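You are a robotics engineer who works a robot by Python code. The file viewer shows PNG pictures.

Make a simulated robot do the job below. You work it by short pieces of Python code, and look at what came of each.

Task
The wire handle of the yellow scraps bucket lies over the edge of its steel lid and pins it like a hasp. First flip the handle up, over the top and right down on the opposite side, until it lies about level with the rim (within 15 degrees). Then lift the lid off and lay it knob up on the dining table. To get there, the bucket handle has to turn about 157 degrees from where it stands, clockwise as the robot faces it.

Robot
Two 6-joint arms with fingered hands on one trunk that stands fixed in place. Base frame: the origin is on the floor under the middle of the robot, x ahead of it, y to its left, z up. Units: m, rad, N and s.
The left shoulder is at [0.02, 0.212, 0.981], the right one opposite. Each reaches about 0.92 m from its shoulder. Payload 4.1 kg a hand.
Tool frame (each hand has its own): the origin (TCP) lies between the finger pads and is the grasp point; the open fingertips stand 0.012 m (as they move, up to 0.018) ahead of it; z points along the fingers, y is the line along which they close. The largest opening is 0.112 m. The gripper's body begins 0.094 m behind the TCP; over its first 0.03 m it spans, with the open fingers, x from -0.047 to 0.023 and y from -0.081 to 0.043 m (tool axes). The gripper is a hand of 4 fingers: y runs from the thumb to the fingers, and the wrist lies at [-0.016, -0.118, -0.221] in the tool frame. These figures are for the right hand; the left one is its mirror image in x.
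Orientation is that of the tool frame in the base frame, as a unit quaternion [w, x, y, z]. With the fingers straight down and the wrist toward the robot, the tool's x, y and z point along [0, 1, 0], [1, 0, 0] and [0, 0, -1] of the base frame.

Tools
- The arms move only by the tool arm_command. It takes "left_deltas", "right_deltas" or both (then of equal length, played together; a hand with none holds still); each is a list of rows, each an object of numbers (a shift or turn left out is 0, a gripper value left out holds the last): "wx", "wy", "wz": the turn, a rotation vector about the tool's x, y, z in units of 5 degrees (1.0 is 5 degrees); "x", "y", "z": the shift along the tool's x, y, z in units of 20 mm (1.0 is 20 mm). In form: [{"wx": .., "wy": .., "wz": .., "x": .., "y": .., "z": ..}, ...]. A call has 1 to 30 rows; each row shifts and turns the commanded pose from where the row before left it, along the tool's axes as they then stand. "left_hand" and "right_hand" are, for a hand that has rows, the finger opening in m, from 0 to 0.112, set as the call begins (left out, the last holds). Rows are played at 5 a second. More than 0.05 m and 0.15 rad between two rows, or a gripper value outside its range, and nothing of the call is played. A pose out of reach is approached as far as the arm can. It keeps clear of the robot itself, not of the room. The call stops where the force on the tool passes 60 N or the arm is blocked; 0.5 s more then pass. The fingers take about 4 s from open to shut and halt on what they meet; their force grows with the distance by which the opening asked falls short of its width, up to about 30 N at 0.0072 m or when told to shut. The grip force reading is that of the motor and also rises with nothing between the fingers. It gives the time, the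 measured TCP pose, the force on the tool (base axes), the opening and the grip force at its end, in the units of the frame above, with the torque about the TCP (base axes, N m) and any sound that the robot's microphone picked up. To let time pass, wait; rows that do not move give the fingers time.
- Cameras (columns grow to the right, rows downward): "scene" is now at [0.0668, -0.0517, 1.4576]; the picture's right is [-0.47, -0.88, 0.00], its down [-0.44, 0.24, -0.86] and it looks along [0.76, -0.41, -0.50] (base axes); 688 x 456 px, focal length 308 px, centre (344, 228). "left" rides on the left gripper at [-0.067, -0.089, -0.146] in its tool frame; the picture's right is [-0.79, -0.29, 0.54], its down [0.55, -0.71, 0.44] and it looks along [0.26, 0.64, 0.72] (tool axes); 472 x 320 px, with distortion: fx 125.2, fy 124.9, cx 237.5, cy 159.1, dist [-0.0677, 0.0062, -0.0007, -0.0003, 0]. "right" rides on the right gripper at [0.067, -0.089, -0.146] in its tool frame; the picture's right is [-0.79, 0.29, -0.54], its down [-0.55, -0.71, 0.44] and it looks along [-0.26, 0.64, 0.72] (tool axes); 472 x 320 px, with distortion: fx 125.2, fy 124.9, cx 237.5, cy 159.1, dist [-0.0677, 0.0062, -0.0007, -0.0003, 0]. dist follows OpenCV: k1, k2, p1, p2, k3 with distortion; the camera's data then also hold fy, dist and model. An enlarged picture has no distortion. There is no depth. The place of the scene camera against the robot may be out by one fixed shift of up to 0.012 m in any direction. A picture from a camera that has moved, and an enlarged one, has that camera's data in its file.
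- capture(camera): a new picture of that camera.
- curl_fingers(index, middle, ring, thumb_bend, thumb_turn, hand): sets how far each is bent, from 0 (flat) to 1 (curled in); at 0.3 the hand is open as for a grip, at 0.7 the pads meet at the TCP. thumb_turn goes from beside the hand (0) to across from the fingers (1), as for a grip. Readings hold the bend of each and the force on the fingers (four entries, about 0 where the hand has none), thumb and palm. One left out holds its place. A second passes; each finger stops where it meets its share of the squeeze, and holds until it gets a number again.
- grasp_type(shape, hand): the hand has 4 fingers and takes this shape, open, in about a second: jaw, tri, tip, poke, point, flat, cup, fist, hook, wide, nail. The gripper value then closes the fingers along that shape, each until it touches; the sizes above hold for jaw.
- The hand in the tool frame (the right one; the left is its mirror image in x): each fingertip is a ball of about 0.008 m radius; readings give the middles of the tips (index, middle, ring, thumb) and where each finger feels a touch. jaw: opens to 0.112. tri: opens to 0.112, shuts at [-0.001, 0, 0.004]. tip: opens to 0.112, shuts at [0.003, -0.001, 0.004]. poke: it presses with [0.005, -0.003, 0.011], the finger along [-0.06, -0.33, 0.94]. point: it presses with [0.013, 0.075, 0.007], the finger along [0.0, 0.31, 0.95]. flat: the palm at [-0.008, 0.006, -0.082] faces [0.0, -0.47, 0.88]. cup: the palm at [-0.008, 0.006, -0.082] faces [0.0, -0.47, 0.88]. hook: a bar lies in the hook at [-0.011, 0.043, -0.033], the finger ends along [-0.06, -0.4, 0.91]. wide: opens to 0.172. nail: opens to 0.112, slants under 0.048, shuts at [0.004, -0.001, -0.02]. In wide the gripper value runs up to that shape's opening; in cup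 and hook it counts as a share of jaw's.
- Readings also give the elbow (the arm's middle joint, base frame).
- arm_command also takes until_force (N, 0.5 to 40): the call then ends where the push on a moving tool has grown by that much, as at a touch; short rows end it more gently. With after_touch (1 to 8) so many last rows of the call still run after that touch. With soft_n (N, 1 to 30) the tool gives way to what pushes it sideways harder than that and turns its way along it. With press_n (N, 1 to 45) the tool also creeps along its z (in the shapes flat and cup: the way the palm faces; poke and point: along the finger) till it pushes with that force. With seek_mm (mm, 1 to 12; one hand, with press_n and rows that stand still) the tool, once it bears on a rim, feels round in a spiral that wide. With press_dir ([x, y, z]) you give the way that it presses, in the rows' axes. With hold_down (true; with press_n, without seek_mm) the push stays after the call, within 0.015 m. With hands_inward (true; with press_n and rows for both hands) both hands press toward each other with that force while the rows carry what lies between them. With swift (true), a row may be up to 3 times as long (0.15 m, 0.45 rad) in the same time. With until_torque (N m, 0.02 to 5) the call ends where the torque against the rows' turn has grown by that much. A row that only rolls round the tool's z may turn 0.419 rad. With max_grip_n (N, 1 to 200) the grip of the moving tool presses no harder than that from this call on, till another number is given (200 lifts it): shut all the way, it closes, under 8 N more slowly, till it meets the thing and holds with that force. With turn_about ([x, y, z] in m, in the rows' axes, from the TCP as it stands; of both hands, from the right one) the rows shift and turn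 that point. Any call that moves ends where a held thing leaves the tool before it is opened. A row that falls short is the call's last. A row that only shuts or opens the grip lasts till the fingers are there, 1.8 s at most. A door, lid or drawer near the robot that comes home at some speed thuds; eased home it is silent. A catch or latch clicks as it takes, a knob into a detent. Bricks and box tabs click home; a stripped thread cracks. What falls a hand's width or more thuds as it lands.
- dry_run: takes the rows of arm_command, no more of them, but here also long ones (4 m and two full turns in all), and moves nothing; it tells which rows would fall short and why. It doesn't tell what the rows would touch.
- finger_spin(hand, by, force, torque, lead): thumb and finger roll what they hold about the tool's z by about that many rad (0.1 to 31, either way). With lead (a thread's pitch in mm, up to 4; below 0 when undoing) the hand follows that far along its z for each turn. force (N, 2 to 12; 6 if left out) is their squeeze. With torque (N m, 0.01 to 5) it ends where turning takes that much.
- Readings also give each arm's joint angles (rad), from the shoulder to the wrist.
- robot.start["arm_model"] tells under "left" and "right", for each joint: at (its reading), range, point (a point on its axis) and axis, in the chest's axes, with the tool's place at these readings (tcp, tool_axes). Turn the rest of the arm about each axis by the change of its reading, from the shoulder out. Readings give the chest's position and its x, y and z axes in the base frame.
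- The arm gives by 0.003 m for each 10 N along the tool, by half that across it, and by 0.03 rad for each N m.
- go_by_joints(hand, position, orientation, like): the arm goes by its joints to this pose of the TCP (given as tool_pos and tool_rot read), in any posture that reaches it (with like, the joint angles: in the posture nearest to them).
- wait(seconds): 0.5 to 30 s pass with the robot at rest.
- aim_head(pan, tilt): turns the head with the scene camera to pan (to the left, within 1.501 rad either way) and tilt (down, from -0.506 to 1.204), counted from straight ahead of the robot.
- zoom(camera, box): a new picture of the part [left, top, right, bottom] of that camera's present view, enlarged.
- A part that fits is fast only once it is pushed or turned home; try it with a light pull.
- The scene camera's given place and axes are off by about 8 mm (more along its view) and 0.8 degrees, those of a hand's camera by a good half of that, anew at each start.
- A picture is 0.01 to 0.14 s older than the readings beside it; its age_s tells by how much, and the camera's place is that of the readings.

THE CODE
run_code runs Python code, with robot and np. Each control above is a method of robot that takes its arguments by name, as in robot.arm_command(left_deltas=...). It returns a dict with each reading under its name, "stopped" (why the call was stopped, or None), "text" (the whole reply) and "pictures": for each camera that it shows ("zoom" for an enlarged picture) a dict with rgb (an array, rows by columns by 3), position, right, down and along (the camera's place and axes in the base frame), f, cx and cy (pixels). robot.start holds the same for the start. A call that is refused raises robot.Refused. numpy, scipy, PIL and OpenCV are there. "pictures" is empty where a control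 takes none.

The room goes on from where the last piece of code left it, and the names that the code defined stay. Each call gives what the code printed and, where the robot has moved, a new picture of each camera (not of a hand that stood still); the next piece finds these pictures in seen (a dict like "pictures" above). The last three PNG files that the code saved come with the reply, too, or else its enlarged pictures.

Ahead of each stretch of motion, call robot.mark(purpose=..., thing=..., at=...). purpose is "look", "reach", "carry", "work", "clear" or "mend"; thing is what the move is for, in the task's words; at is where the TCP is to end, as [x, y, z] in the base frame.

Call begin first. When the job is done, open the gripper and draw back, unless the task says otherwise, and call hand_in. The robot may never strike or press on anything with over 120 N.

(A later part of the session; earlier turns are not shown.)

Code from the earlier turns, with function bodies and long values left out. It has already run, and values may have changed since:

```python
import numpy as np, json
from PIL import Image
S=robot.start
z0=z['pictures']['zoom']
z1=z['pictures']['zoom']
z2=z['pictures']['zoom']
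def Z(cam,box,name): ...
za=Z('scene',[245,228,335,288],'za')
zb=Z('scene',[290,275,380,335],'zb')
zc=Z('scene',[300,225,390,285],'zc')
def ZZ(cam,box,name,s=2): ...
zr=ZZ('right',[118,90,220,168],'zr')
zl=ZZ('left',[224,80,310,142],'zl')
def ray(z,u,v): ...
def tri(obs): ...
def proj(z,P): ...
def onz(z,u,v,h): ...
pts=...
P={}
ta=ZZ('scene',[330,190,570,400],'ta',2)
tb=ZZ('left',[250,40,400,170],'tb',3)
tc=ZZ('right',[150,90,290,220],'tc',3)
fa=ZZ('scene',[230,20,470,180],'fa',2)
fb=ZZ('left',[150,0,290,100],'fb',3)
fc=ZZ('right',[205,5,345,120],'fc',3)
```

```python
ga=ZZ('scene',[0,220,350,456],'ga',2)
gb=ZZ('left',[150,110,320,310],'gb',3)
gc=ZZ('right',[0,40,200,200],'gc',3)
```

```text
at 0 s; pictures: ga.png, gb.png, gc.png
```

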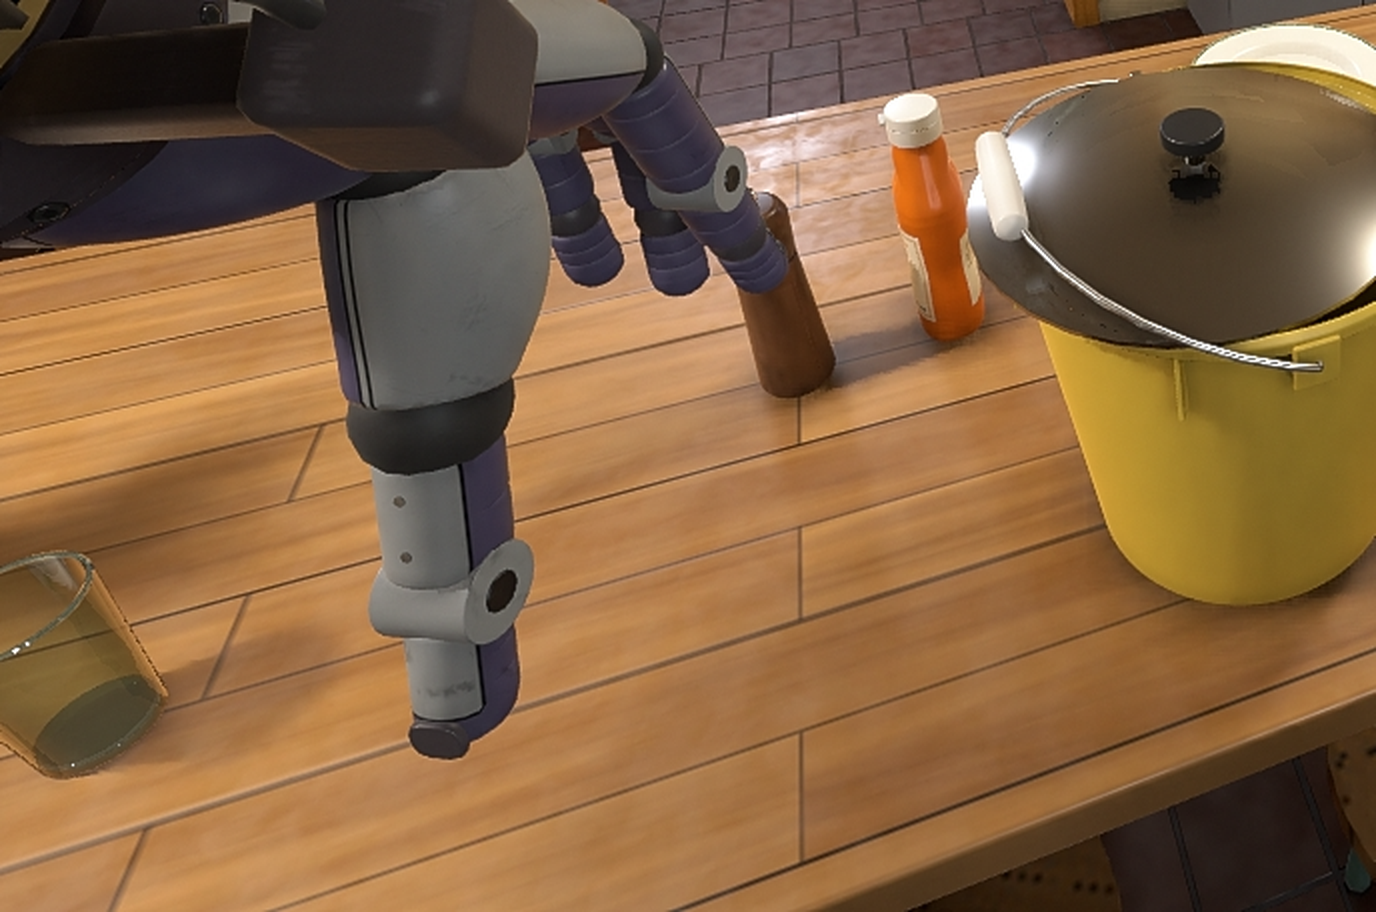

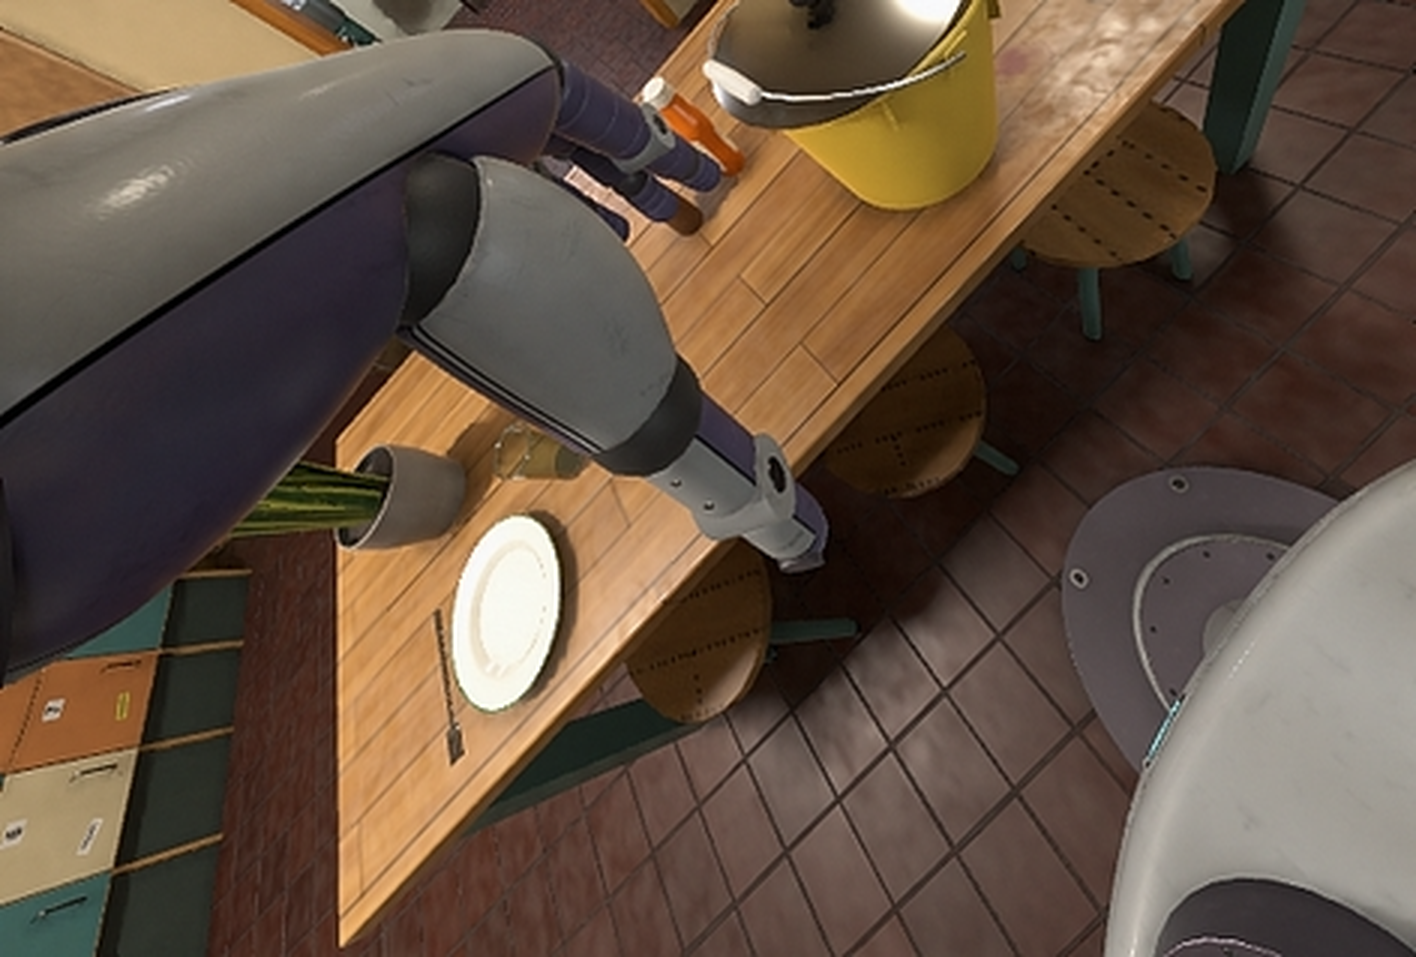

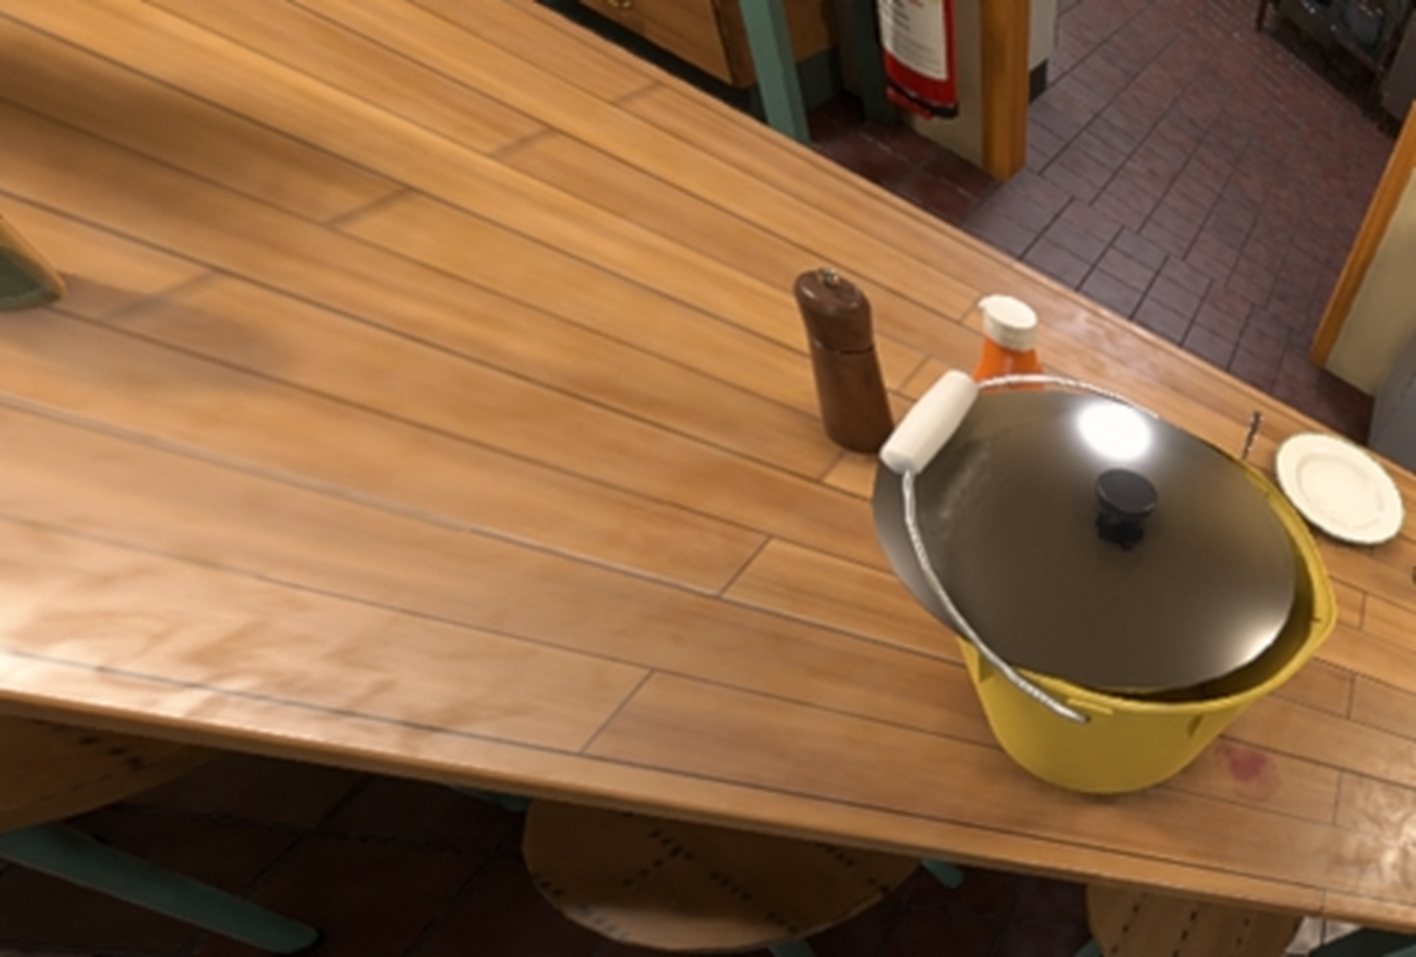

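```python
from scipy.optimize import least_squares
from scipy.spatial.transform import Rotation as Rot
for z in (z0,za,zb,zc,ta,fa,ga): z['cam']='scene'
for z in (z1,zr,tc,fc,gc): z['cam']='right'
for z in (z2,zl,tb,fb,gb): z['cam']='left'
obs={k:pts[k] for k in ['knob','pivot','gnear','rib','ribL_bottom','ribR_bottom','ketchtop']}
obs.update({
'T1':[(ta,507,95),(tb,330,260),(tc,963,281)],
'T2':[(ta,1114,582),(tb,1143,205)],
'T3':[(ta,505,556),(tb,563,553),(tc,670,598)],
'T4':[(ta,562,634),(tb,643,570),(tc,663,677)],
'T5':[(ta,403,424),(tc,690,461)],
'T6':[(ta,448,484),(tc,681,524),(tb,483,539)],
'T7':[(ta,1035,574),(tb,1048,255)],
'T8':[(ta,952,504),(tb,930,257)],
'T9':[(ta,806,382),(tb,727,266)],
'T10':[(ga,800,527),(gb,740,277),(gc,771,537)],
'T11':[(ga,801,619),(gb,766,304),(gc,721,595)],
'T12':[(ga,801,731),(gb,803,346),(gc,653,671)],
'T13':[(ga,803,862),(gb,837,383),(gc,582,751)],
'T14':[(ga,800,443),(gb,712,246),(gc,819,482)],
'T15':[(ga,322,425),(gc,412,190)],
'T16':[(ga,290,501),(gc,328,226)],
'f1':[(fa,711,272),(fb,602,209),(fc,776,400)],
'f2':[(fa,611,186),(fb,495,196),(fc,773,274)],
'f3':[(fa,886,427),(fb,790,237),(fc,778,591)],
'f4':[(fa,814,748),(fb,896,550),(fc,600,744)],
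'f5':[(fa,604,772),(fb,785,681),(fc,492,663)],
'f6':[(fa,1008,726),(fb,1008,416),(fc,694,815)],
'f7':[(fa,612,359),(fb,591,354),(fc,683,403)],
'f8':[(fa,911,283),(fb,731,80),(fc,865,518)],
})
cams=['scene','right','left']
def corr(z,c):
    # c: 6 vector in camera frame
    R=np.stack([z['right'],z['down'],z['along']],1)
    U,_,Vt=np.linalg.svd(R);R=U@Vt
    R2=R@Rot.from_rotvec(c[3:]).as_matrix()
    o={k:z[k] for k in ('f','cx','cy')}
    o.update(position=z['position']+R@c[:3],right=R2[:,0],down=R2[:,1],along=R2[:,2]);return o
def Rq(q): return Rot.from_quat([q[1],q[2],q[3],q[0]]).as_matrix()
def tips(r,h): return np.array(r[h+'_tool_pos'])+np.array(r[h+'_fingertips'])@Rq(r[h+'_tool_rot']).T
print('left tips in ga',proj(ga,tips(S,'left')))
print('right tips in ta',proj(ta,tips(S,'right')))
print('right tips in tc',proj(tc,tips(S,'right')))
print('left tips in gb',proj(gb,tips(S,'left')))
def BA(obs,known=[]):
    names=list(obs)
    X0=np.concatenate([np.zeros(18),[0.78]]+[tri(obs[k])[0] for k in names])
    def res(x):
        C={c:x[6*i:6*i+6] for i,c in enumerate(cams)};r=[]
        for c in cams:
            s=1 if c=='scene' else .55
            r+=list(C[c][:3]/(np.array([.006,.006,.009])*s))+list(C[c][3:]/(np.radians(.55)*s))
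        cache={}
        for i,k in enumerate(names):
            p=x[19+3*i:22+3*i]
            for z,u,v in obs[k]:
                if id(z) not in cache: cache[id(z)]=corr(z,C[z['cam']])
                r+=list((proj(cache[id(z)],p)-[u,v])/2.0)
            if k[0]=='T': r.append((p[2]-x[18])/(.0005 if k not in('T1','T2') else .003))
        for z,u,v,p,sg in known:
            r+=list((proj(corr(z,C[z['cam']]),p)-[u,v])/sg)
        return np.array(r)
    s=least_squares(res,X0,loss='soft_l1',x_scale='jac')
    x=s.x
    cov=np.linalg.inv(s.jac.T@s.jac);sd=np.sqrt(np.diag(cov))
    C={c:x[6*i:6*i+6] for i,c in enumerate(cams)}
    PP={k:x[19+3*i:22+3*i] for i,k in enumerate(names)}
    print('cost',s.cost,'n',len(s.fun),'h',x[18],sd[18])
    for c in cams: print(c,C[c][:3],np.degrees(C[c][3:]))
    for i,k in enumerate(names): print(k,PP[k],sd[19+3*i:22+3*i])
    return C,PP,x[18]
C,PP,H=BA(obs)
```

```text
left tips in ga [[734.6449 265.4794]
 [656.0328 269.0387]
 [562.1715 264.1066]
 [428.085  714.6089]]
right tips in ta [[625.5404  -5.3985]
 [689.8232  -5.1145]
 [759.1016 -22.2603]
 [838.435  186.0605]]
right tips in tc [[ 861.4041  458.0107]
 [ 926.5572  506.9985]
 [1005.8331  544.7906]
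 [ 711.14   1026.7406]]
left tips in gb [[710.0953 188.612 ]
 [669.6276 217.3148]
 [622.2746 245.1792]
 [805.0183 535.1427]]
cost 19.42077899137408 n 206 h 0.7827056708696718 0.013923248972038067
scene [-0.001  -0.0075 -0.0056] [-0.0401 -0.2501 -0.4876]
right [-0.0004 -0.0014 -0.0001] [-0.1874  0.1901  0.3008]
left [0.0034 0.0008 0.001 ] [-0.1537 -0.0812 -0.0636]
knob [ 0.5892 -0.2397  1.0831] [0.0087 0.0039 0.0078]
pivot [ 0.4502 -0.249   1.019 ] [0.0062 0.0039 0.0089]
gnear [ 0.5603 -0.1343  1.0691] [0.0082 0.0031 0.008 ]
rib [ 0.5712 -0.3925  1.0306] [0.0086 0.0064 0.0089]
ribL_bottom [ 0.482  -0.1846  0.9814] [0.0068 0.0033 0.0096]
ribR_bottom [ 0.4656 -0.3167  0.9829] [0.0065 0.005  0.0096]
ketchtop [ 0.8415 -0.1165  0.9819] [0.0172 0.0042 0.0118]
T1 [ 1.103  -0.9447  0.7823] [0.0214 0.0195 0.0143]
T2 [ 0.347  -0.8658  0.7829] [0.0058 0.0169 0.0142]
T3 [ 0.5507 -0.5196  0.7827] [0.0087 0.0093 0.0139]
T4 [ 0.4816 -0.5131  0.7827] [0.0073 0.0091 0.0139]
T5 [ 0.6947 -0.5349  0.7827] [0.0115 0.0097 0.0139]
T6 [ 0.6253 -0.5266  0.7827] [0.0101 0.0095 0.0139]
T7 [ 0.3765 -0.8256  0.7827] [0.0061 0.0157 0.0139]
T8 [ 0.4447 -0.8345  0.7827] [0.0071 0.0159 0.0139]
T9 [ 0.5887 -0.8489  0.7827] [0.0098 0.0163 0.0139]
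T10 [0.6839 0.0178 0.7827] [0.0113 0.0051 0.0139]
T11 [0.6158 0.0251 0.7827] [0.0099 0.0051 0.0139]
T12 [0.541  0.034  0.7827] [0.0085 0.0051 0.0139]
T13 [0.4718 0.0416 0.7826] [0.0071 0.0052 0.0139]
T14 [0.758  0.0095 0.7827] [0.0129 0.0051 0.0139]
T15 [0.9342 0.3134 0.7827] [0.017  0.0106 0.0139]
T16 [0.8649 0.3212 0.7827] [0.0155 0.0107 0.0139]
f1 [ 2.2914 -1.3017  1.342 ] [0.0802 0.0469 0.0097]
f2 [ 2.297  -1.1605  1.4389] [0.0755 0.0391 0.0094]
f3 [ 2.2601 -1.5657  1.1472] [0.0863 0.062  0.0144]
f4 [ 2.0457 -1.3364  0.7811] [0.0738 0.0498 0.0259]
f5 [ 2.0933 -1.0433  0.7758] [0.0731 0.0371 0.0253]
f6 [ 2.0076 -1.633   0.7835] [0.0746 0.0632 0.0266]
f7 [ 2.2582 -1.1406  1.2493] [0.0764 0.0395 0.0106]
f8 [ 2.4022 -1.6945  1.3167] [0.094  0.0688 0.011 ]
at 0 s; pictures: none, as the robot has not moved
```

```python
from PIL import ImageDraw
def K(z): return corr(z,C[z['cam']])
def tric(o): return tri([(K(z),u,v) for z,u,v in o])
lidpts=[(zr,[(128,250),(137,305),(165,365),(215,420),(350,506),(430,528),(510,538),(600,535),(690,503),(745,460),(772,400),(772,335),(750,275),(700,215),(620,151),(430,86),(350,81)]),
(zl,[(153,510),(165,545),(215,586),(290,604),(370,597),(450,575),(600,478),(660,410),(715,320),(730,240),(718,180),(665,125),(600,108),(520,112),(440,138),(360,183),(290,230),(235,287),(175,380)]),
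(zb,[(100,267),(300,238),(385,208),(460,168),(522,112),(562,55),(583,0)]),
(zc,[(140,95),(240,108),(320,130),(400,168),(465,222),(498,275),(511,330),(506,385),(485,440)]),
(za,[(42,350),(45,410),(160,180),(230,140),(430,79)])]
def circ(x,n=720):
    t=np.linspace(0,2*np.pi,n);R=Rot.from_rotvec([x[4],x[5],0]).as_matrix()
    return x[:3]+(x[3]*np.stack([np.cos(t),np.sin(t),0*t],1))@R.T
def cdist(z,curve,uv):
    q=proj(K(z),curve);a=q[:-1];b=q[1:];out=[]
    for p in np.array(uv,float):
        t=np.clip(((p-a)*(b-a)).sum(1)/((b-a)**2).sum(1),0,1)
        d=a+(b-a)*t[:,None]-p;i=np.argmin((d**2).sum(1));e=(b-a)[i]
        out.append(np.linalg.norm(d[i])*np.sign(d[i,0]*e[1]-d[i,1]*e[0]))
    return out
s=least_squares(lambda x:np.concatenate([cdist(z,circ(x),uv) for z,uv in lidpts]),[.589,-.24,1.04,.125,0,0],x_scale=.01)
lid=s.x;print('lid',lid[:4],np.degrees(lid[4:]),np.std(s.fun))
wirepts=[(zr,[(185,215),(184,255),(190,300),(210,352),(245,412),(290,468),(345,520),(400,558),(445,581),(310,71),(360,64),(410,68),(460,80),(520,102)]),
(zl,[(280,525),(340,532),(410,533),(480,524),(560,506),(640,477),(700,449),(149,420),(160,380),(185,342),(205,321)]),
(zb,[(10,200),(70,228),(135,256),(220,281),(300,297),(370,305)]),
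(za,[(122,190),(140,167),(180,139),(230,118),(290,104),(330,100),(170,415),(205,450)])]
def hframe(x):
    a=np.array([np.cos(x[3]),np.sin(x[3]),0]);l=np.array([-a[1],a[0],0]);return a,l
def wire(x,th=None,n=300):
    a,l=hframe(x);th=x[4] if th is None else th
    r=l*np.cos(th)+np.array([0,0,1])*np.sin(th);t=np.linspace(0,np.pi,n)
    return x[:3]-np.outer(np.cos(t),a)*x[5]+np.outer(np.sin(t),r)*x[6]
def rw(x):
    a,l=hframe(x)
    return np.concatenate([cdist(z,wire(x),uv) for z,uv in wirepts]+[(x[:3]-a*x[5]-PP['pivot'])*1500])
s=least_squares(rw,[.585,-.266,1.019,-.12,.39,.137,.137],x_scale=.01);hx=s.x
print('handle',hx[:3],np.degrees(hx[3:5]),hx[5:],np.std(s.fun),s.fun.round(1))
print('gfar',tric(pts['gfar']))
print('spout tip',tric([(zr,836,428),(zl,692,55),(zc,592,235)]))
def over(z,curves,name):
    im=Image.fromarray(z['rgb']);d=ImageDraw.Draw(im)
    for c,col in curves:
        q=proj(K(z),c)
        if q.ndim==1: d.ellipse([q[0]-3,q[1]-3,q[0]+3,q[1]+3],outline=col)
        else: d.line([tuple(p) for p in q],fill=col,width=1)
    im.save(name+'.png')
for z,n in((zr,'o1'),(zl,'o2'),(z0,'o3')):
    over(z,[(circ(lid),'red'),(wire(hx),'blue'),(wire(hx,np.pi),'cyan'),(wire(hx,np.radians(165)),'lime')],n)
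```

```text
lid [ 0.5912 -0.2403  1.0396  0.1294] [-0.311  0.328] 1.54557816847637
handle [ 0.5876 -0.2644  1.0195] [-6.4783 21.3096] [0.1397 0.1421] 0.8701520117470339 [ 1.3  0.3 -1.8 -0.6  0.3  0.3 -0.8 -0.9 -0.3  0.3 -0.3  0.5  1.4  0.5
  0.3  0.6 -0.7  0.4  0.8  2.2  1.4  0.1  0.9 -0.2 -1.  -1.2  0.3 -1.3
 -0.3  0.  -0.6 -0.5 -1.2  0.1  0.3 -0.4 -0.5 -0.1  1.  -2.1  0.6  0.7]
gfar (array([ 0.6442, -0.1454,  1.0725]), [0.0003, 0.0017, 0.0019])
spout tip (array([ 0.571 , -0.4086,  1.0324]), [0.0049, 0.0031, 0.0019])
at 0 s; pictures: o1.png, o2.png, o3.png
```

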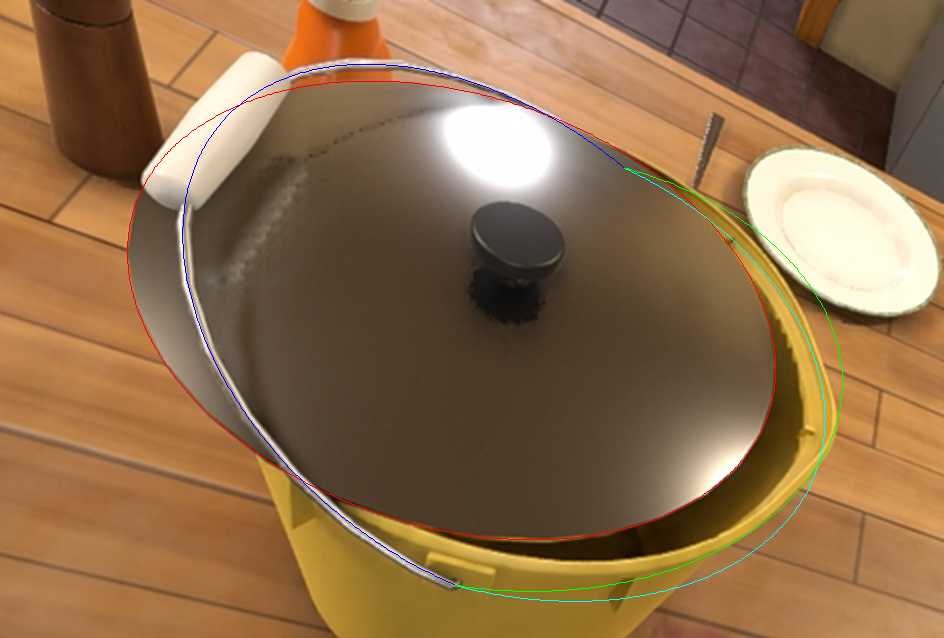

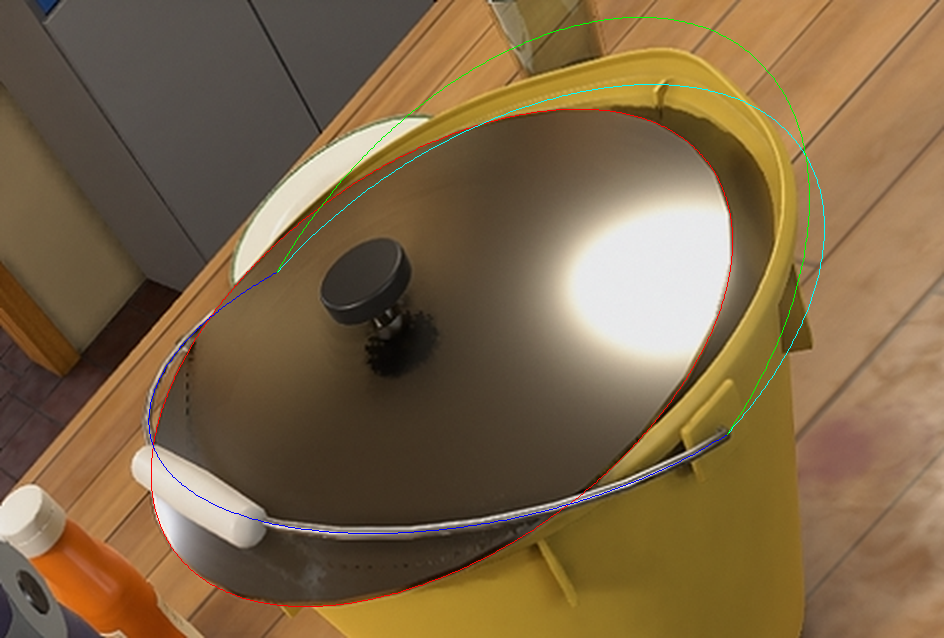

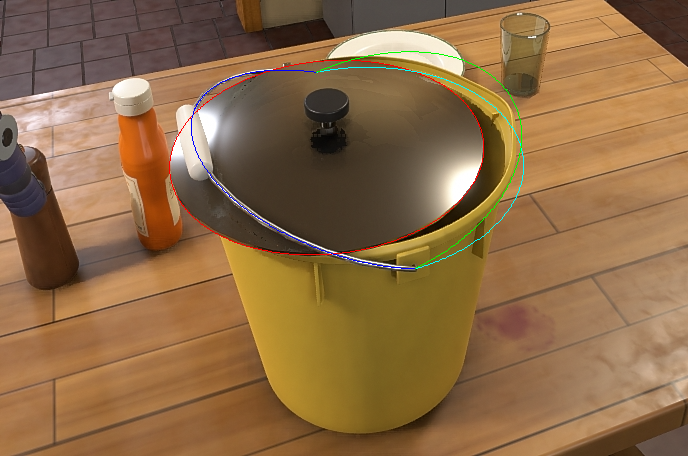

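```python
gedge=[(za,[(61,250),(71,310),(88,372),(122,222),(143,285),(157,345)]),
(zr,[(152,160),(190,113),(232,66),(283,101),(248,150),(212,192)]),
(zl,[(165,449),(205,473),(248,500),(145,485),(185,513),(225,538)])]
a,l=hframe(hx);up=np.array([0,0,1.])
def rg(x):
    c=hx[:3]+l*x[0]+up*x[1];r=[]
    for z,uv in gedge:
        for u,v in uv:
            p,d=ray(K(z),u,v);n=np.cross(d,a);n/=np.linalg.norm(n);r.append(abs((c-p)@n)-x[2])
    return np.array(r)*1000
s=least_squares(rg,[.132,.052,.01],x_scale=.01);print(s.x,s.fun.round(1),np.hypot(*s.x[:2]),np.degrees(np.arctan2(s.x[1],s.x[0])))
AM=S['arm_model'];CH=np.array(S['chest position'])
def fk(q,h='right',full=False):
    m=AM[h];R=np.eye(3);t=np.zeros(3);J=[]
    for i in range(7):
        ax=np.array(m['axis'][i]);p=np.array(m['point'][i])
        J.append(R@p+t+CH)
        if np.linalg.norm(ax)<.1: continue
        Ri=Rot.from_rotvec(ax/np.linalg.norm(ax)*(q[i]-m['at'][i])).as_matrix()
        t=t+R@(p-Ri@p);R=R@Ri
    T=Rot.from_matrix(np.array(m['tool_axes']).T).as_matrix()
    o=(R@np.array(m['tcp'])+t+CH,R@T)
    return o+(np.array(J),) if full else o
IDX=[0,1,3,4,5,6]
def ik(p,R,q0,h='right'):
    rg_=np.array(AM[h]['range'])[IDX]
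    def f(x):
        q=np.zeros(7);q[IDX]=x;pp,RR=fk(q,h)
        return np.concatenate([pp-p,.3*Rot.from_matrix(RR@R.T).as_rotvec()])
    s=least_squares(f,np.clip(np.array(q0)[IDX],rg_[:,0]+1e-4,rg_[:,1]-1e-4),bounds=(rg_[:,0],rg_[:,1]))
    q=np.zeros(7);q[IDX]=s.x;return q,np.linalg.norm(s.fun)
def Rhand(tilt,lean,a=a):
    l=np.cross(up,a)
    R0=np.stack([-a,l,-up],1)
    return Rot.from_rotvec(a*np.radians(tilt)).as_matrix()@Rot.from_rotvec(-l*np.radians(lean)).as_matrix()@R0
def gp(th,c=hx[:3],Rr=.142,a=a):
    l=np.cross(up,a);return c+Rr*(l*np.cos(np.radians(th))+up*np.sin(np.radians(th)))
print(Rhand(-30,25))
for lean in (20,30):
    q=np.array(S['right_joint angles']);print('lean',lean)
    for th,ti in [(21,-30),(40,-15),(60,0),(90,10),(120,20),(145,35),(170,50),(180,55)]:
        q,e=ik(gp(th),Rhand(ti,lean),q);print(th,ti,q.round(2),round(e,4),fk(q,full=True)[2][3])
```

```text
[0.1317 0.0503 0.0092] [ 0.1  0.9  0.1 -0.4  0.7  0.2  0.1  0.4 -0.1  0.1  0.7 -0.2 -0.3 -0.2
 -0.6 -0.7 -0.2 -0.6] 0.14098419757132324 20.911637409350075
[[-0.9244  0.0977  0.3688]
 [-0.1077  0.8605 -0.4979]
 [-0.366  -0.5    -0.7849]]
lean 20
21 -30 [-0.47  0.72  0.    0.97 -0.34  1.31 -1.17] 0.0 [ 0.2619 -0.1842  1.2643]
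40 -15 [-0.36  0.64  0.    0.85 -0.09  1.35 -1.3 ] 0.0 [ 0.253  -0.2231  1.2727]
60 0 [-0.2   0.58  0.    0.73  0.2   1.42 -1.43] 0.0 [ 0.2498 -0.2664  1.2703]
90 10 [ 0.01  0.61  0.    0.5   0.45  1.62 -1.51] 0.0 [ 0.2631 -0.3101  1.2469]
120 20 [ 0.25  0.68  0.    0.35  0.71  1.77 -1.58] 0.0 [ 0.2746 -0.3635  1.208 ]
145 35 [ 0.48  0.76  0.    0.39  1.02  1.8  -1.68] 0.0 [ 0.2706 -0.4168  1.1667]
170 50 [ 0.63  0.88  0.    0.48  1.27  1.84 -1.79] 0.0 [ 0.2697 -0.4538  1.1167]
180 55 [ 0.66  0.93  0.    0.51  1.34  1.85 -1.84] 0.0 [ 0.2711 -0.4624  1.0968]
lean 30
21 -30 [-0.48  0.58  0.    1.28 -0.44  1.02 -1.16] 0.0 [ 0.2261 -0.2093  1.2926]
40 -15 [-0.38  0.49  0.    1.18 -0.14  1.04 -1.35] 0.0 [ 0.2106 -0.2462  1.3005]
60 0 [-0.22  0.43  0.    1.07  0.2   1.11 -1.55] 0.0 [ 0.2018 -0.2846  1.2991]
90 10 [ 0.    0.42  0.    0.9   0.46  1.29 -1.71] 0.0 [ 0.2047 -0.3236  1.2858]
120 20 [ 0.26  0.47  0.    0.81  0.73  1.45 -1.85] 0.0 [ 0.2143 -0.3684  1.2588]
145 35 [ 0.5   0.58  0.    0.8   1.04  1.57 -1.98] 0.0 [ 0.2245 -0.4159  1.2175]
170 50 [ 0.65  0.72  0.    0.84  1.29  1.67 -2.09] 0.0 [ 0.237  -0.4542  1.1641]
180 55 [ 0.68  0.78  0.    0.86  1.35  1.7  -2.14] 0.0 [ 0.2425 -0.4644  1.1423]
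at 0 s; pictures: none, as the robot has not moved
```

```python
from scipy.spatial.transform import Slerp
def pose(r,h='right'): return np.array(r[h+'_tool_pos']),Rq(r[h+'_tool_rot'])
def rows_of(p,R,poses):
    rows=[]
    for p2,R2 in poses:
        d=R.T@(p2-p)/.02;w=np.degrees(Rot.from_matrix(R.T@R2).as_rotvec())/5
        rows.append(dict(x=float(d[0]),y=float(d[1]),z=float(d[2]),wx=float(w[0]),wy=float(w[1]),wz=float(w[2])));p,R=p2,R2
    return rows
def ease(n,k=3):
    v=np.minimum(np.minimum(np.arange(1,n+1),np.arange(n,0,-1)),k).astype(float);return np.cumsum(v)/v.sum()
def bez(ps,t):
    ps=[np.array(p,float) for p in ps]
    while len(ps)>1: ps=[(1-t)*u+t*v for u,v in zip(ps[:-1],ps[1:])]
    return ps[0]
def rint(R0,R1,t): return R0@Rot.from_rotvec(Rot.from_matrix(R0.T@R1).as_rotvec()*t).as_matrix()
def mx(rows): return max(np.linalg.norm([r['x'],r['y'],r['z']])*.02 for r in rows),max(np.radians(np.linalg.norm([r['wx'],r['wy'],r['wz']])*5) for r in rows)
LEAN=25
Rg=Rhand(-28,LEAN);G=gp(20.9,Rr=.141)
pre=G-Rg[:,2]*.05
p0,R0=pose(S)
path=[(bez([p0,pre-Rg[:,2]*.09,pre],t),rint(R0,Rg,t)) for t in ease(18)]
rows=rows_of(p0,R0,path);print(G,pre,mx(rows))
q=np.array(S['right_joint angles'])
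for p,R in path[1::2]:
    q,e=ik(p,R,q);J=fk(q,full=True)[2];print(p,q.round(2),round(e,4),'wrist',J[5],'cam',p+R@[.067,-.089,-.146])
print(tips(S,'left'))
print(robot.dry_run(right_deltas=rows)['text'])
```

```text
[ 0.6025 -0.1335  1.0698] [ 0.5839 -0.11    1.1098] (np.float64(0.04386021868406795), np.float64(0.1285271446087293))
[ 0.3356 -0.3137  1.2735] [-0.68 -0.19  0.    1.56 -0.81  1.57  0.77] 0.0 wrist [ 0.221  -0.2837  1.4954] cam [ 0.2728 -0.2164  1.416 ]
[ 0.3902 -0.2538  1.2484] [-0.68 -0.05  0.    1.57 -0.77  1.41  0.62] 0.0 wrist [ 0.276  -0.2313  1.4714] cam [ 0.3088 -0.1613  1.3845]
[ 0.4381 -0.204   1.2243] [-0.67  0.09  0.    1.53 -0.73  1.29  0.42] 0.0 wrist [ 0.3263 -0.1885  1.449 ] cam [ 0.3397 -0.1211  1.3553]
[ 0.4794 -0.1643  1.2011] [-0.65  0.22  0.    1.45 -0.67  1.21  0.18] 0.0 wrist [ 0.3715 -0.1548  1.4281] cam [ 0.3667 -0.0951  1.3285]
[ 0.5142 -0.1346  1.179 ] [-0.63  0.35  0.    1.35 -0.6   1.17 -0.1 ] 0.0 wrist [ 0.4116 -0.1298  1.4086] cam [ 0.3907 -0.0824  1.3046]
[ 0.5423 -0.115   1.158 ] [-0.61  0.45  0.    1.24 -0.52  1.17 -0.39] 0.0 wrist [ 0.446  -0.1133  1.3903] cam [ 0.4125 -0.0819  1.2836]
[ 0.5639 -0.1054  1.1379] [-0.59  0.54  0.    1.14 -0.45  1.19 -0.7 ] 0.0 wrist [ 0.4745 -0.1051  1.373 ] cam [ 0.4324 -0.0924  1.2654]
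[ 0.5789 -0.1059  1.1189] [-0.56  0.6   0.    1.07 -0.38  1.23 -1.  ] 0.0 wrist [ 0.4966 -0.1049  1.3566] cam [ 0.4505 -0.1125  1.2501]
[ 0.5839 -0.11    1.1098] [-0.54  0.62  0.    1.06 -0.36  1.25 -1.14] 0.0 wrist [ 0.505  -0.1079  1.3486] cam [ 0.4589 -0.1257  1.2434]
[[ 0.3733 -0.0247  1.2307]
 [ 0.3838 -0.0048  1.2294]
 [ 0.3925  0.0174  1.2337]
 [ 0.2621  0.038   1.2316]]
every row is in reach
right fingertips at the last pose, as now bent (base frame): [[0.581, -0.059, 1.073], [0.603, -0.056, 1.082], [0.622, -0.052, 1.093], [0.579, -0.168, 1.139]]
at 0 s; pictures: scene
```

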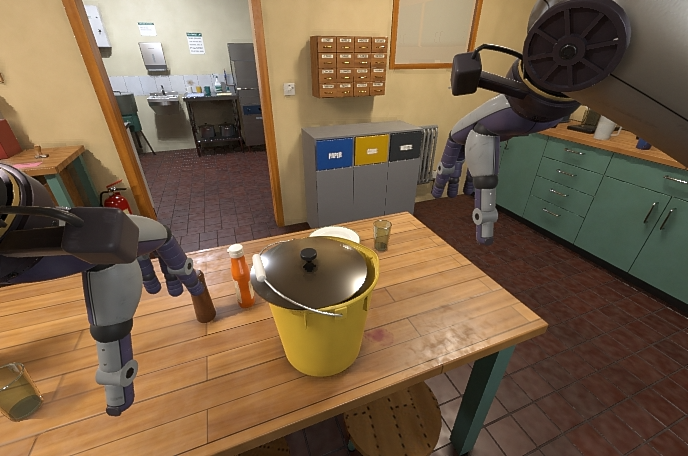

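```python
pL,RL=pose(S,'left')
def dbox(P_):
    u=(P_-pL)@RL;lo=np.array([-.026,-.073,-.142]);hi=np.array([.052,.081,.012])
    return np.linalg.norm(np.maximum(0,np.maximum(lo-u,u-hi)))
E=ease(18)
path=[(bez([p0,[.50,-.31,1.26],pre-Rg[:,2]*.05+[.015,-.03,0],pre],t),rint(R0,Rg,t)) for t in E]
rows=rows_of(p0,R0,path);print(mx(rows))
q=np.array(S['right_joint angles']);JL=fk(S['left_joint angles'],'left',True)[2]
for p,R in path[1::2]:
    q,e=ik(p,R,q);J=fk(q,full=True)[2];cam=p+R@[.067,-.089,-.146]
    print(p,q.round(2),round(e,4),'cam',round(dbox(cam),3),'wrist',round(dbox(J[5]),3),'fore',round(dbox((J[5]+J[4])/2),3),'fing',round(dbox(p+R@[.02,.07,-.02]),3))
print(robot.dry_run(right_deltas=rows)['text'])
```

```text
(np.float64(0.03540997419822246), np.float64(0.1285271446087293))
[ 0.341  -0.3386  1.2806] [-0.6  -0.18  0.    1.49 -0.79  1.55  0.67] 0.0 cam 0.228 wrist 0.33 fore 0.359 fing 0.296
[ 0.4033 -0.3122  1.2638] [-0.52 -0.04  0.    1.42 -0.72  1.41  0.41] 0.0 cam 0.187 wrist 0.285 fore 0.315 fing 0.265
[ 0.4557 -0.2771  1.2418] [-0.5   0.1   0.    1.36 -0.66  1.31  0.18] 0.0 cam 0.152 wrist 0.238 fore 0.268 fing 0.239
[ 0.4984 -0.2374  1.2165] [-0.5   0.22  0.    1.3  -0.6   1.24 -0.05] 0.0 cam 0.123 wrist 0.195 fore 0.219 fing 0.221
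[ 0.532  -0.1972  1.1897] [-0.51  0.34  0.    1.24 -0.54  1.2  -0.28] 0.0 cam 0.103 wrist 0.16 fore 0.173 fing 0.212
[ 0.5569 -0.1604  1.1632] [-0.52  0.45  0.    1.17 -0.48  1.19 -0.52] 0.0 cam 0.093 wrist 0.139 fore 0.135 fing 0.21
[ 0.5735 -0.1311  1.1387] [-0.54  0.54  0.    1.11 -0.43  1.2  -0.76] 0.0 cam 0.093 wrist 0.132 fore 0.107 fing 0.21
[ 0.5823 -0.1133  1.1181] [-0.54  0.6   0.    1.07 -0.38  1.23 -1.01] 0.0 cam 0.102 wrist 0.134 fore 0.092 fing 0.211
[ 0.5839 -0.11    1.1098] [-0.54  0.62  0.    1.06 -0.36  1.25 -1.14] 0.0 cam 0.11 wrist 0.136 fore 0.089 fing 0.213
every row is in reach
right fingertips at the last pose, as now bent (base frame): [[0.582, -0.059, 1.073], [0.603, -0.056, 1.081], [0.623, -0.052, 1.093], [0.579, -0.168, 1.139]]
at 0 s; pictures: scene
```

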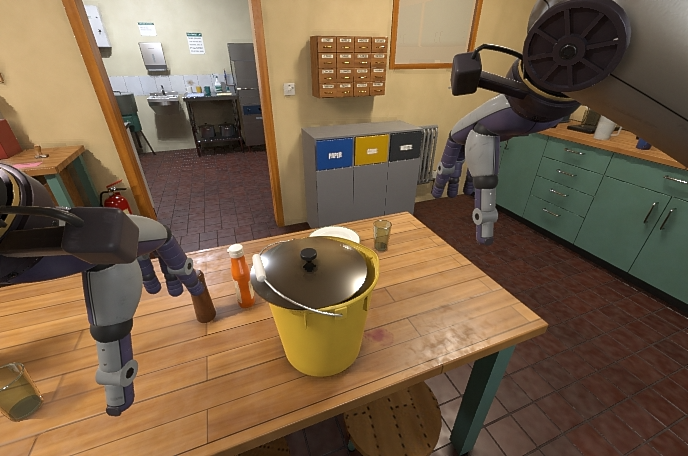

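```python
def show(r,h='right'):
    print('t',r['time'],'stopped',r['stopped'])
    for k in r:
        if k.startswith(h) or k not in S: print(' ',k,r[k])
robot.mark(purpose='reach',thing='wire handle of the yellow scraps bucket',at=[float(v) for v in G])
r=robot.grasp_type(shape='tri',hand='right');print(r['right_fingertips'],r['right_bend'])
r=robot.arm_command(right_deltas=rows,right_hand=0.046);show(r)
r1=r
ha=ZZ('right',[90,40,330,220],'ha',3);ha['cam']='right'
hb=ZZ('scene',[200,190,350,300],'hb',2);hb['cam']='scene'
hc=ZZ('left',[190,60,320,160],'hc',3);hc['cam']='left'
```

```text
[[0.0117, 0.063, 0.0037], [-0.0104, 0.0633, 0.0046], [-0.0277, -0.0189, -0.0366], [-0.0001, -0.0644, 0.0018]] [0.3, 0.3, 0.89, 0.3, 0.97]
t 5.0 stopped None
  right_tool_pos [0.5853, -0.1109, 1.1103]
  right_tool_rot [0.197, 0.001, 0.949, -0.248]
  right_force [0.4, -0.7, -0.6]
  right_torque [0.02, -0.03, 0.02]
  right_grip_width 0.0469
  right_gripper_force 0.1
  right_shape tri
  right_bend [0.53, 0.54, 0.94, 0.52, 1.0]
  right_finger forces [0.0, 0.0, 0.1, 0.0, 0.1, 0.0]
  right_fingertips [[0.0088, 0.0303, 0.0034], [-0.0108, 0.0297, 0.0039], [-0.0273, -0.0215, -0.0449], [-0.0001, -0.0319, 0.0029]]
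  right_joint angles [-0.539, 0.625, 0.0, 1.044, -0.358, 1.258, -1.147]
  right_elbow [0.2276, -0.1914, 1.2892]
  right joints allow a turn about the tool's z of [1.047, -0.349]
at 5 s; pictures: scene, right, ha.png, hb.png, hc.png
```

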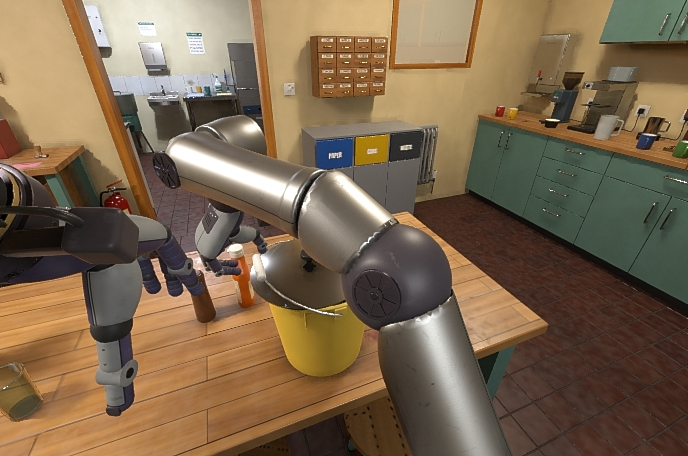

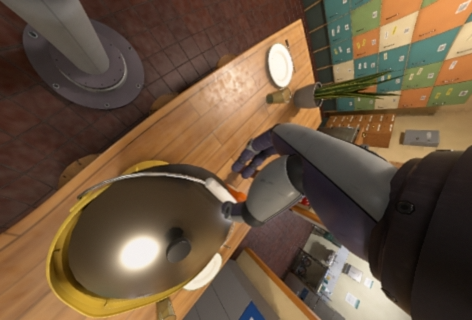

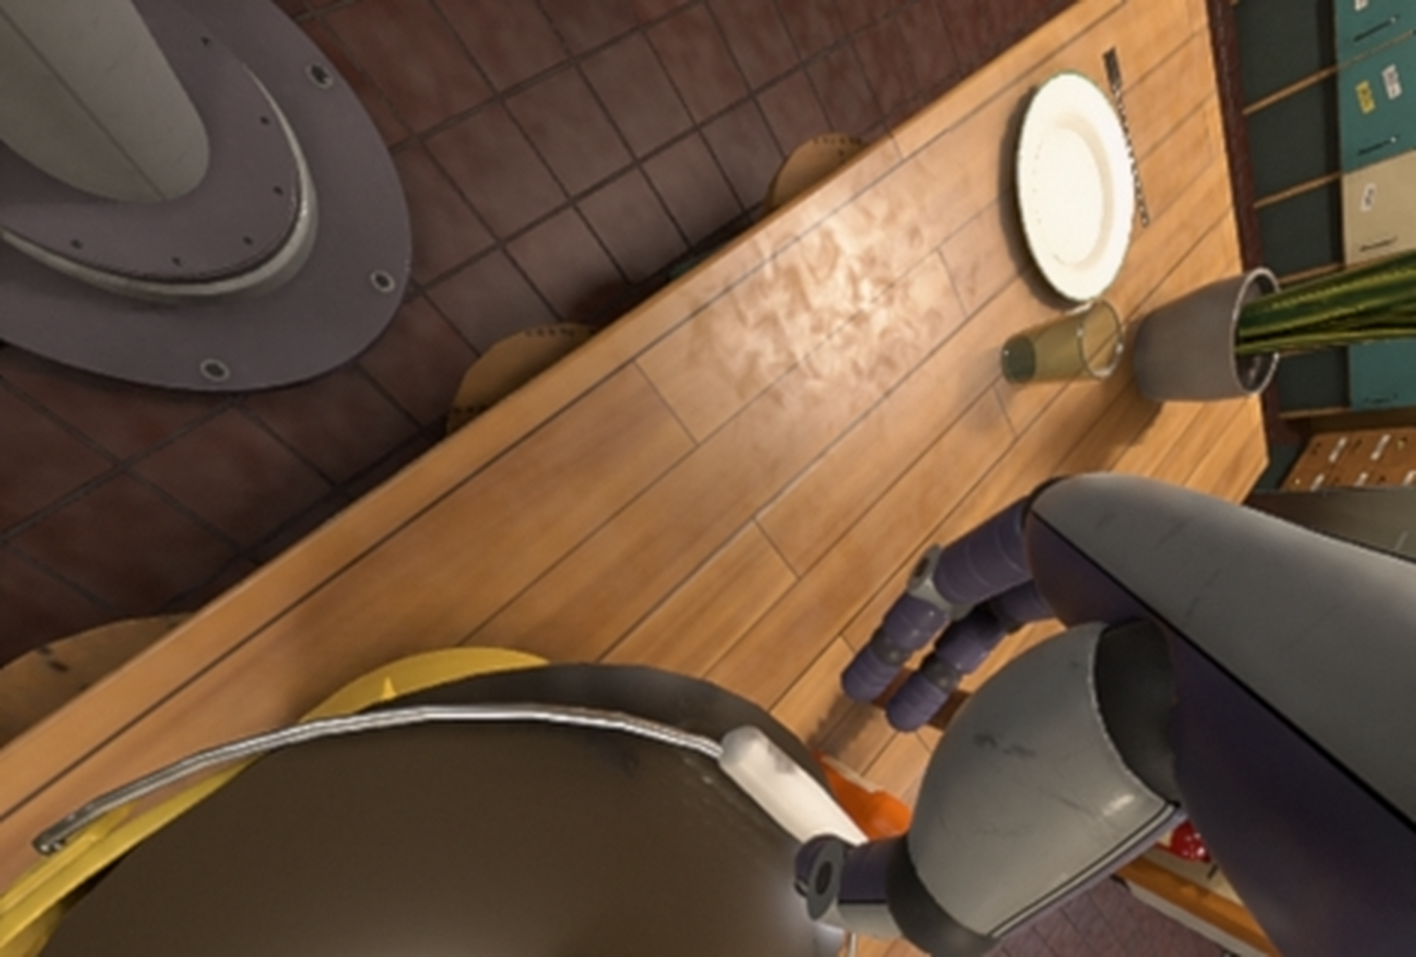

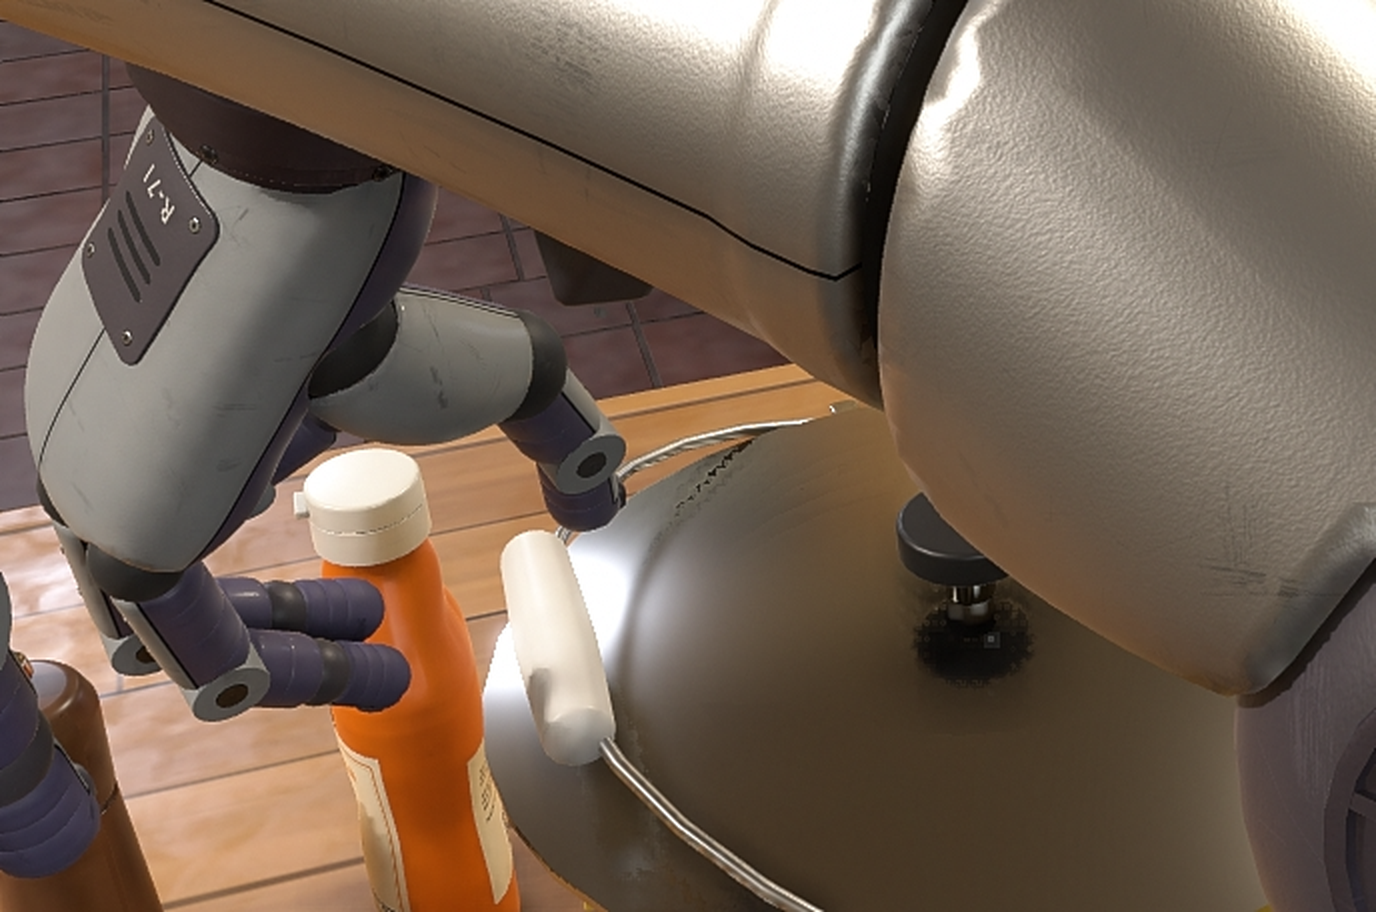

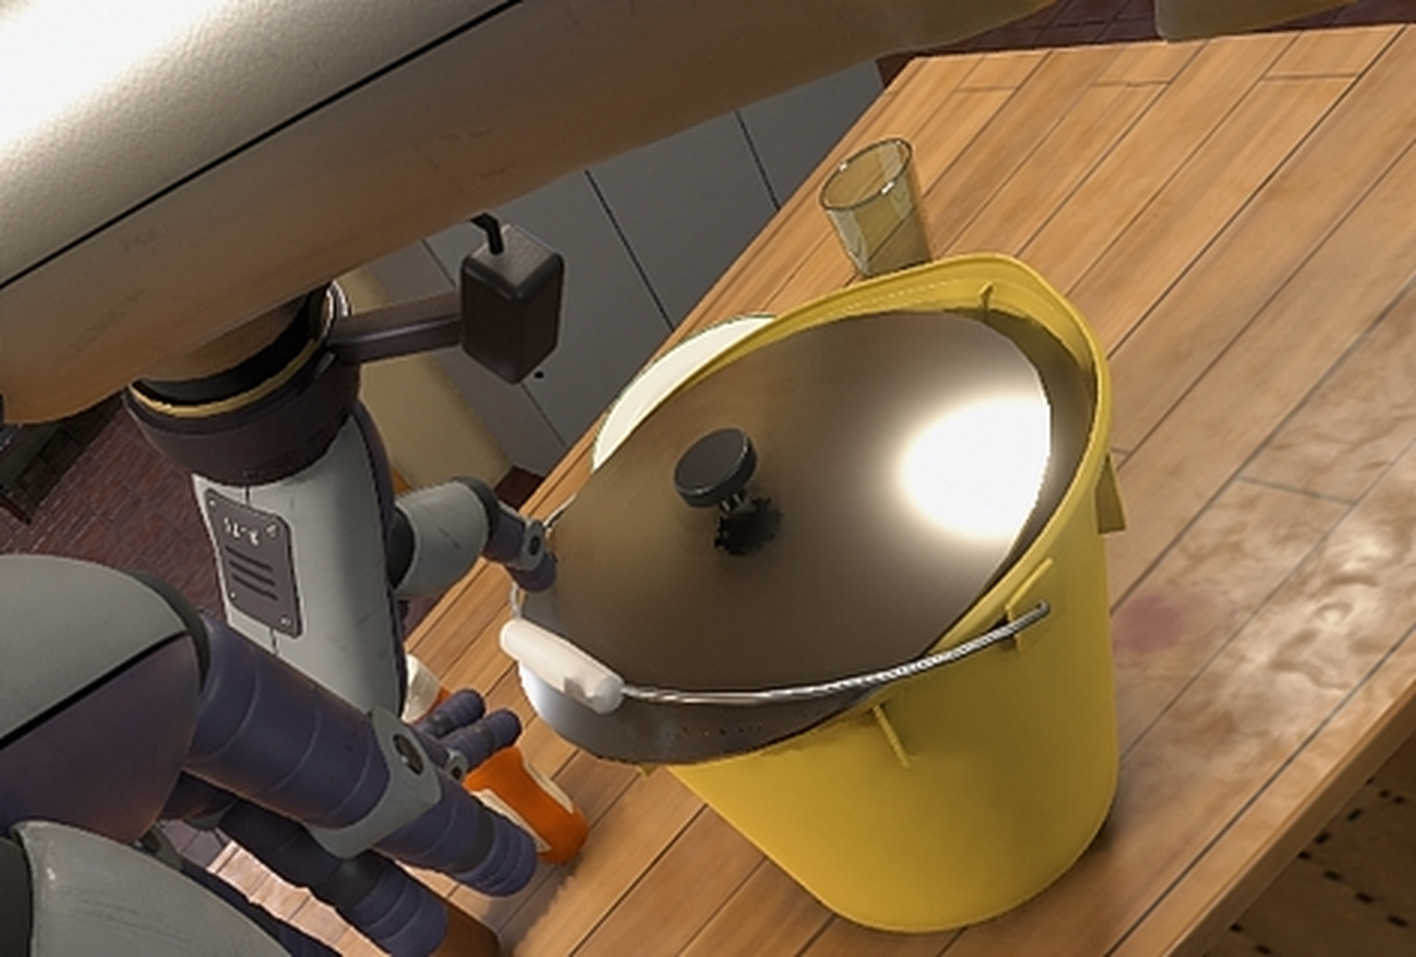

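```python
hd=ZZ('right',[50,155,260,300],'hd',3);hd['cam']='right'
print('tips hb',proj(K(hb),tips(r1,'right')))
print('tips hc',proj(K(hc),tips(r1,'right')))
print('tips ha',proj(K(ha),tips(r1,'right')))
for k in ('pivot','gnear','T10','T11','T12','T13','T14'): print(k,proj(K(ha),PP[k]))
for k in ('knob','rib','pivot'): print(k,proj(K(hd),PP[k]))
```

```text
tips hb [[367.5246 681.7172]
 [342.4205 616.3756]
 [388.2782 363.2416]
 [574.1252 502.0926]]
tips hc [[498.3647 735.1767]
 [463.3468 715.1972]
 [400.1453 571.1828]
 [530.3383 581.661 ]]
tips ha [[ 868.8833  677.5026]
 [ 911.3228  708.407 ]
 [1032.2954  838.1045]
 [ 833.0978  860.3478]]
pivot [  8.0886 836.0374]
gnear [714.5394 739.9315]
T10 [797.3722 567.8632]
T11 [751.8685 507.8924]
T12 [693.8056 429.6265]
T13 [629.2326 343.9254]
T14 [839.8612 624.4849]
knob [913.5291 554.4618]
rib [370.2609 979.9738]
pivot [248.3256 253.1517]
at 5 s; pictures: hd.png
```

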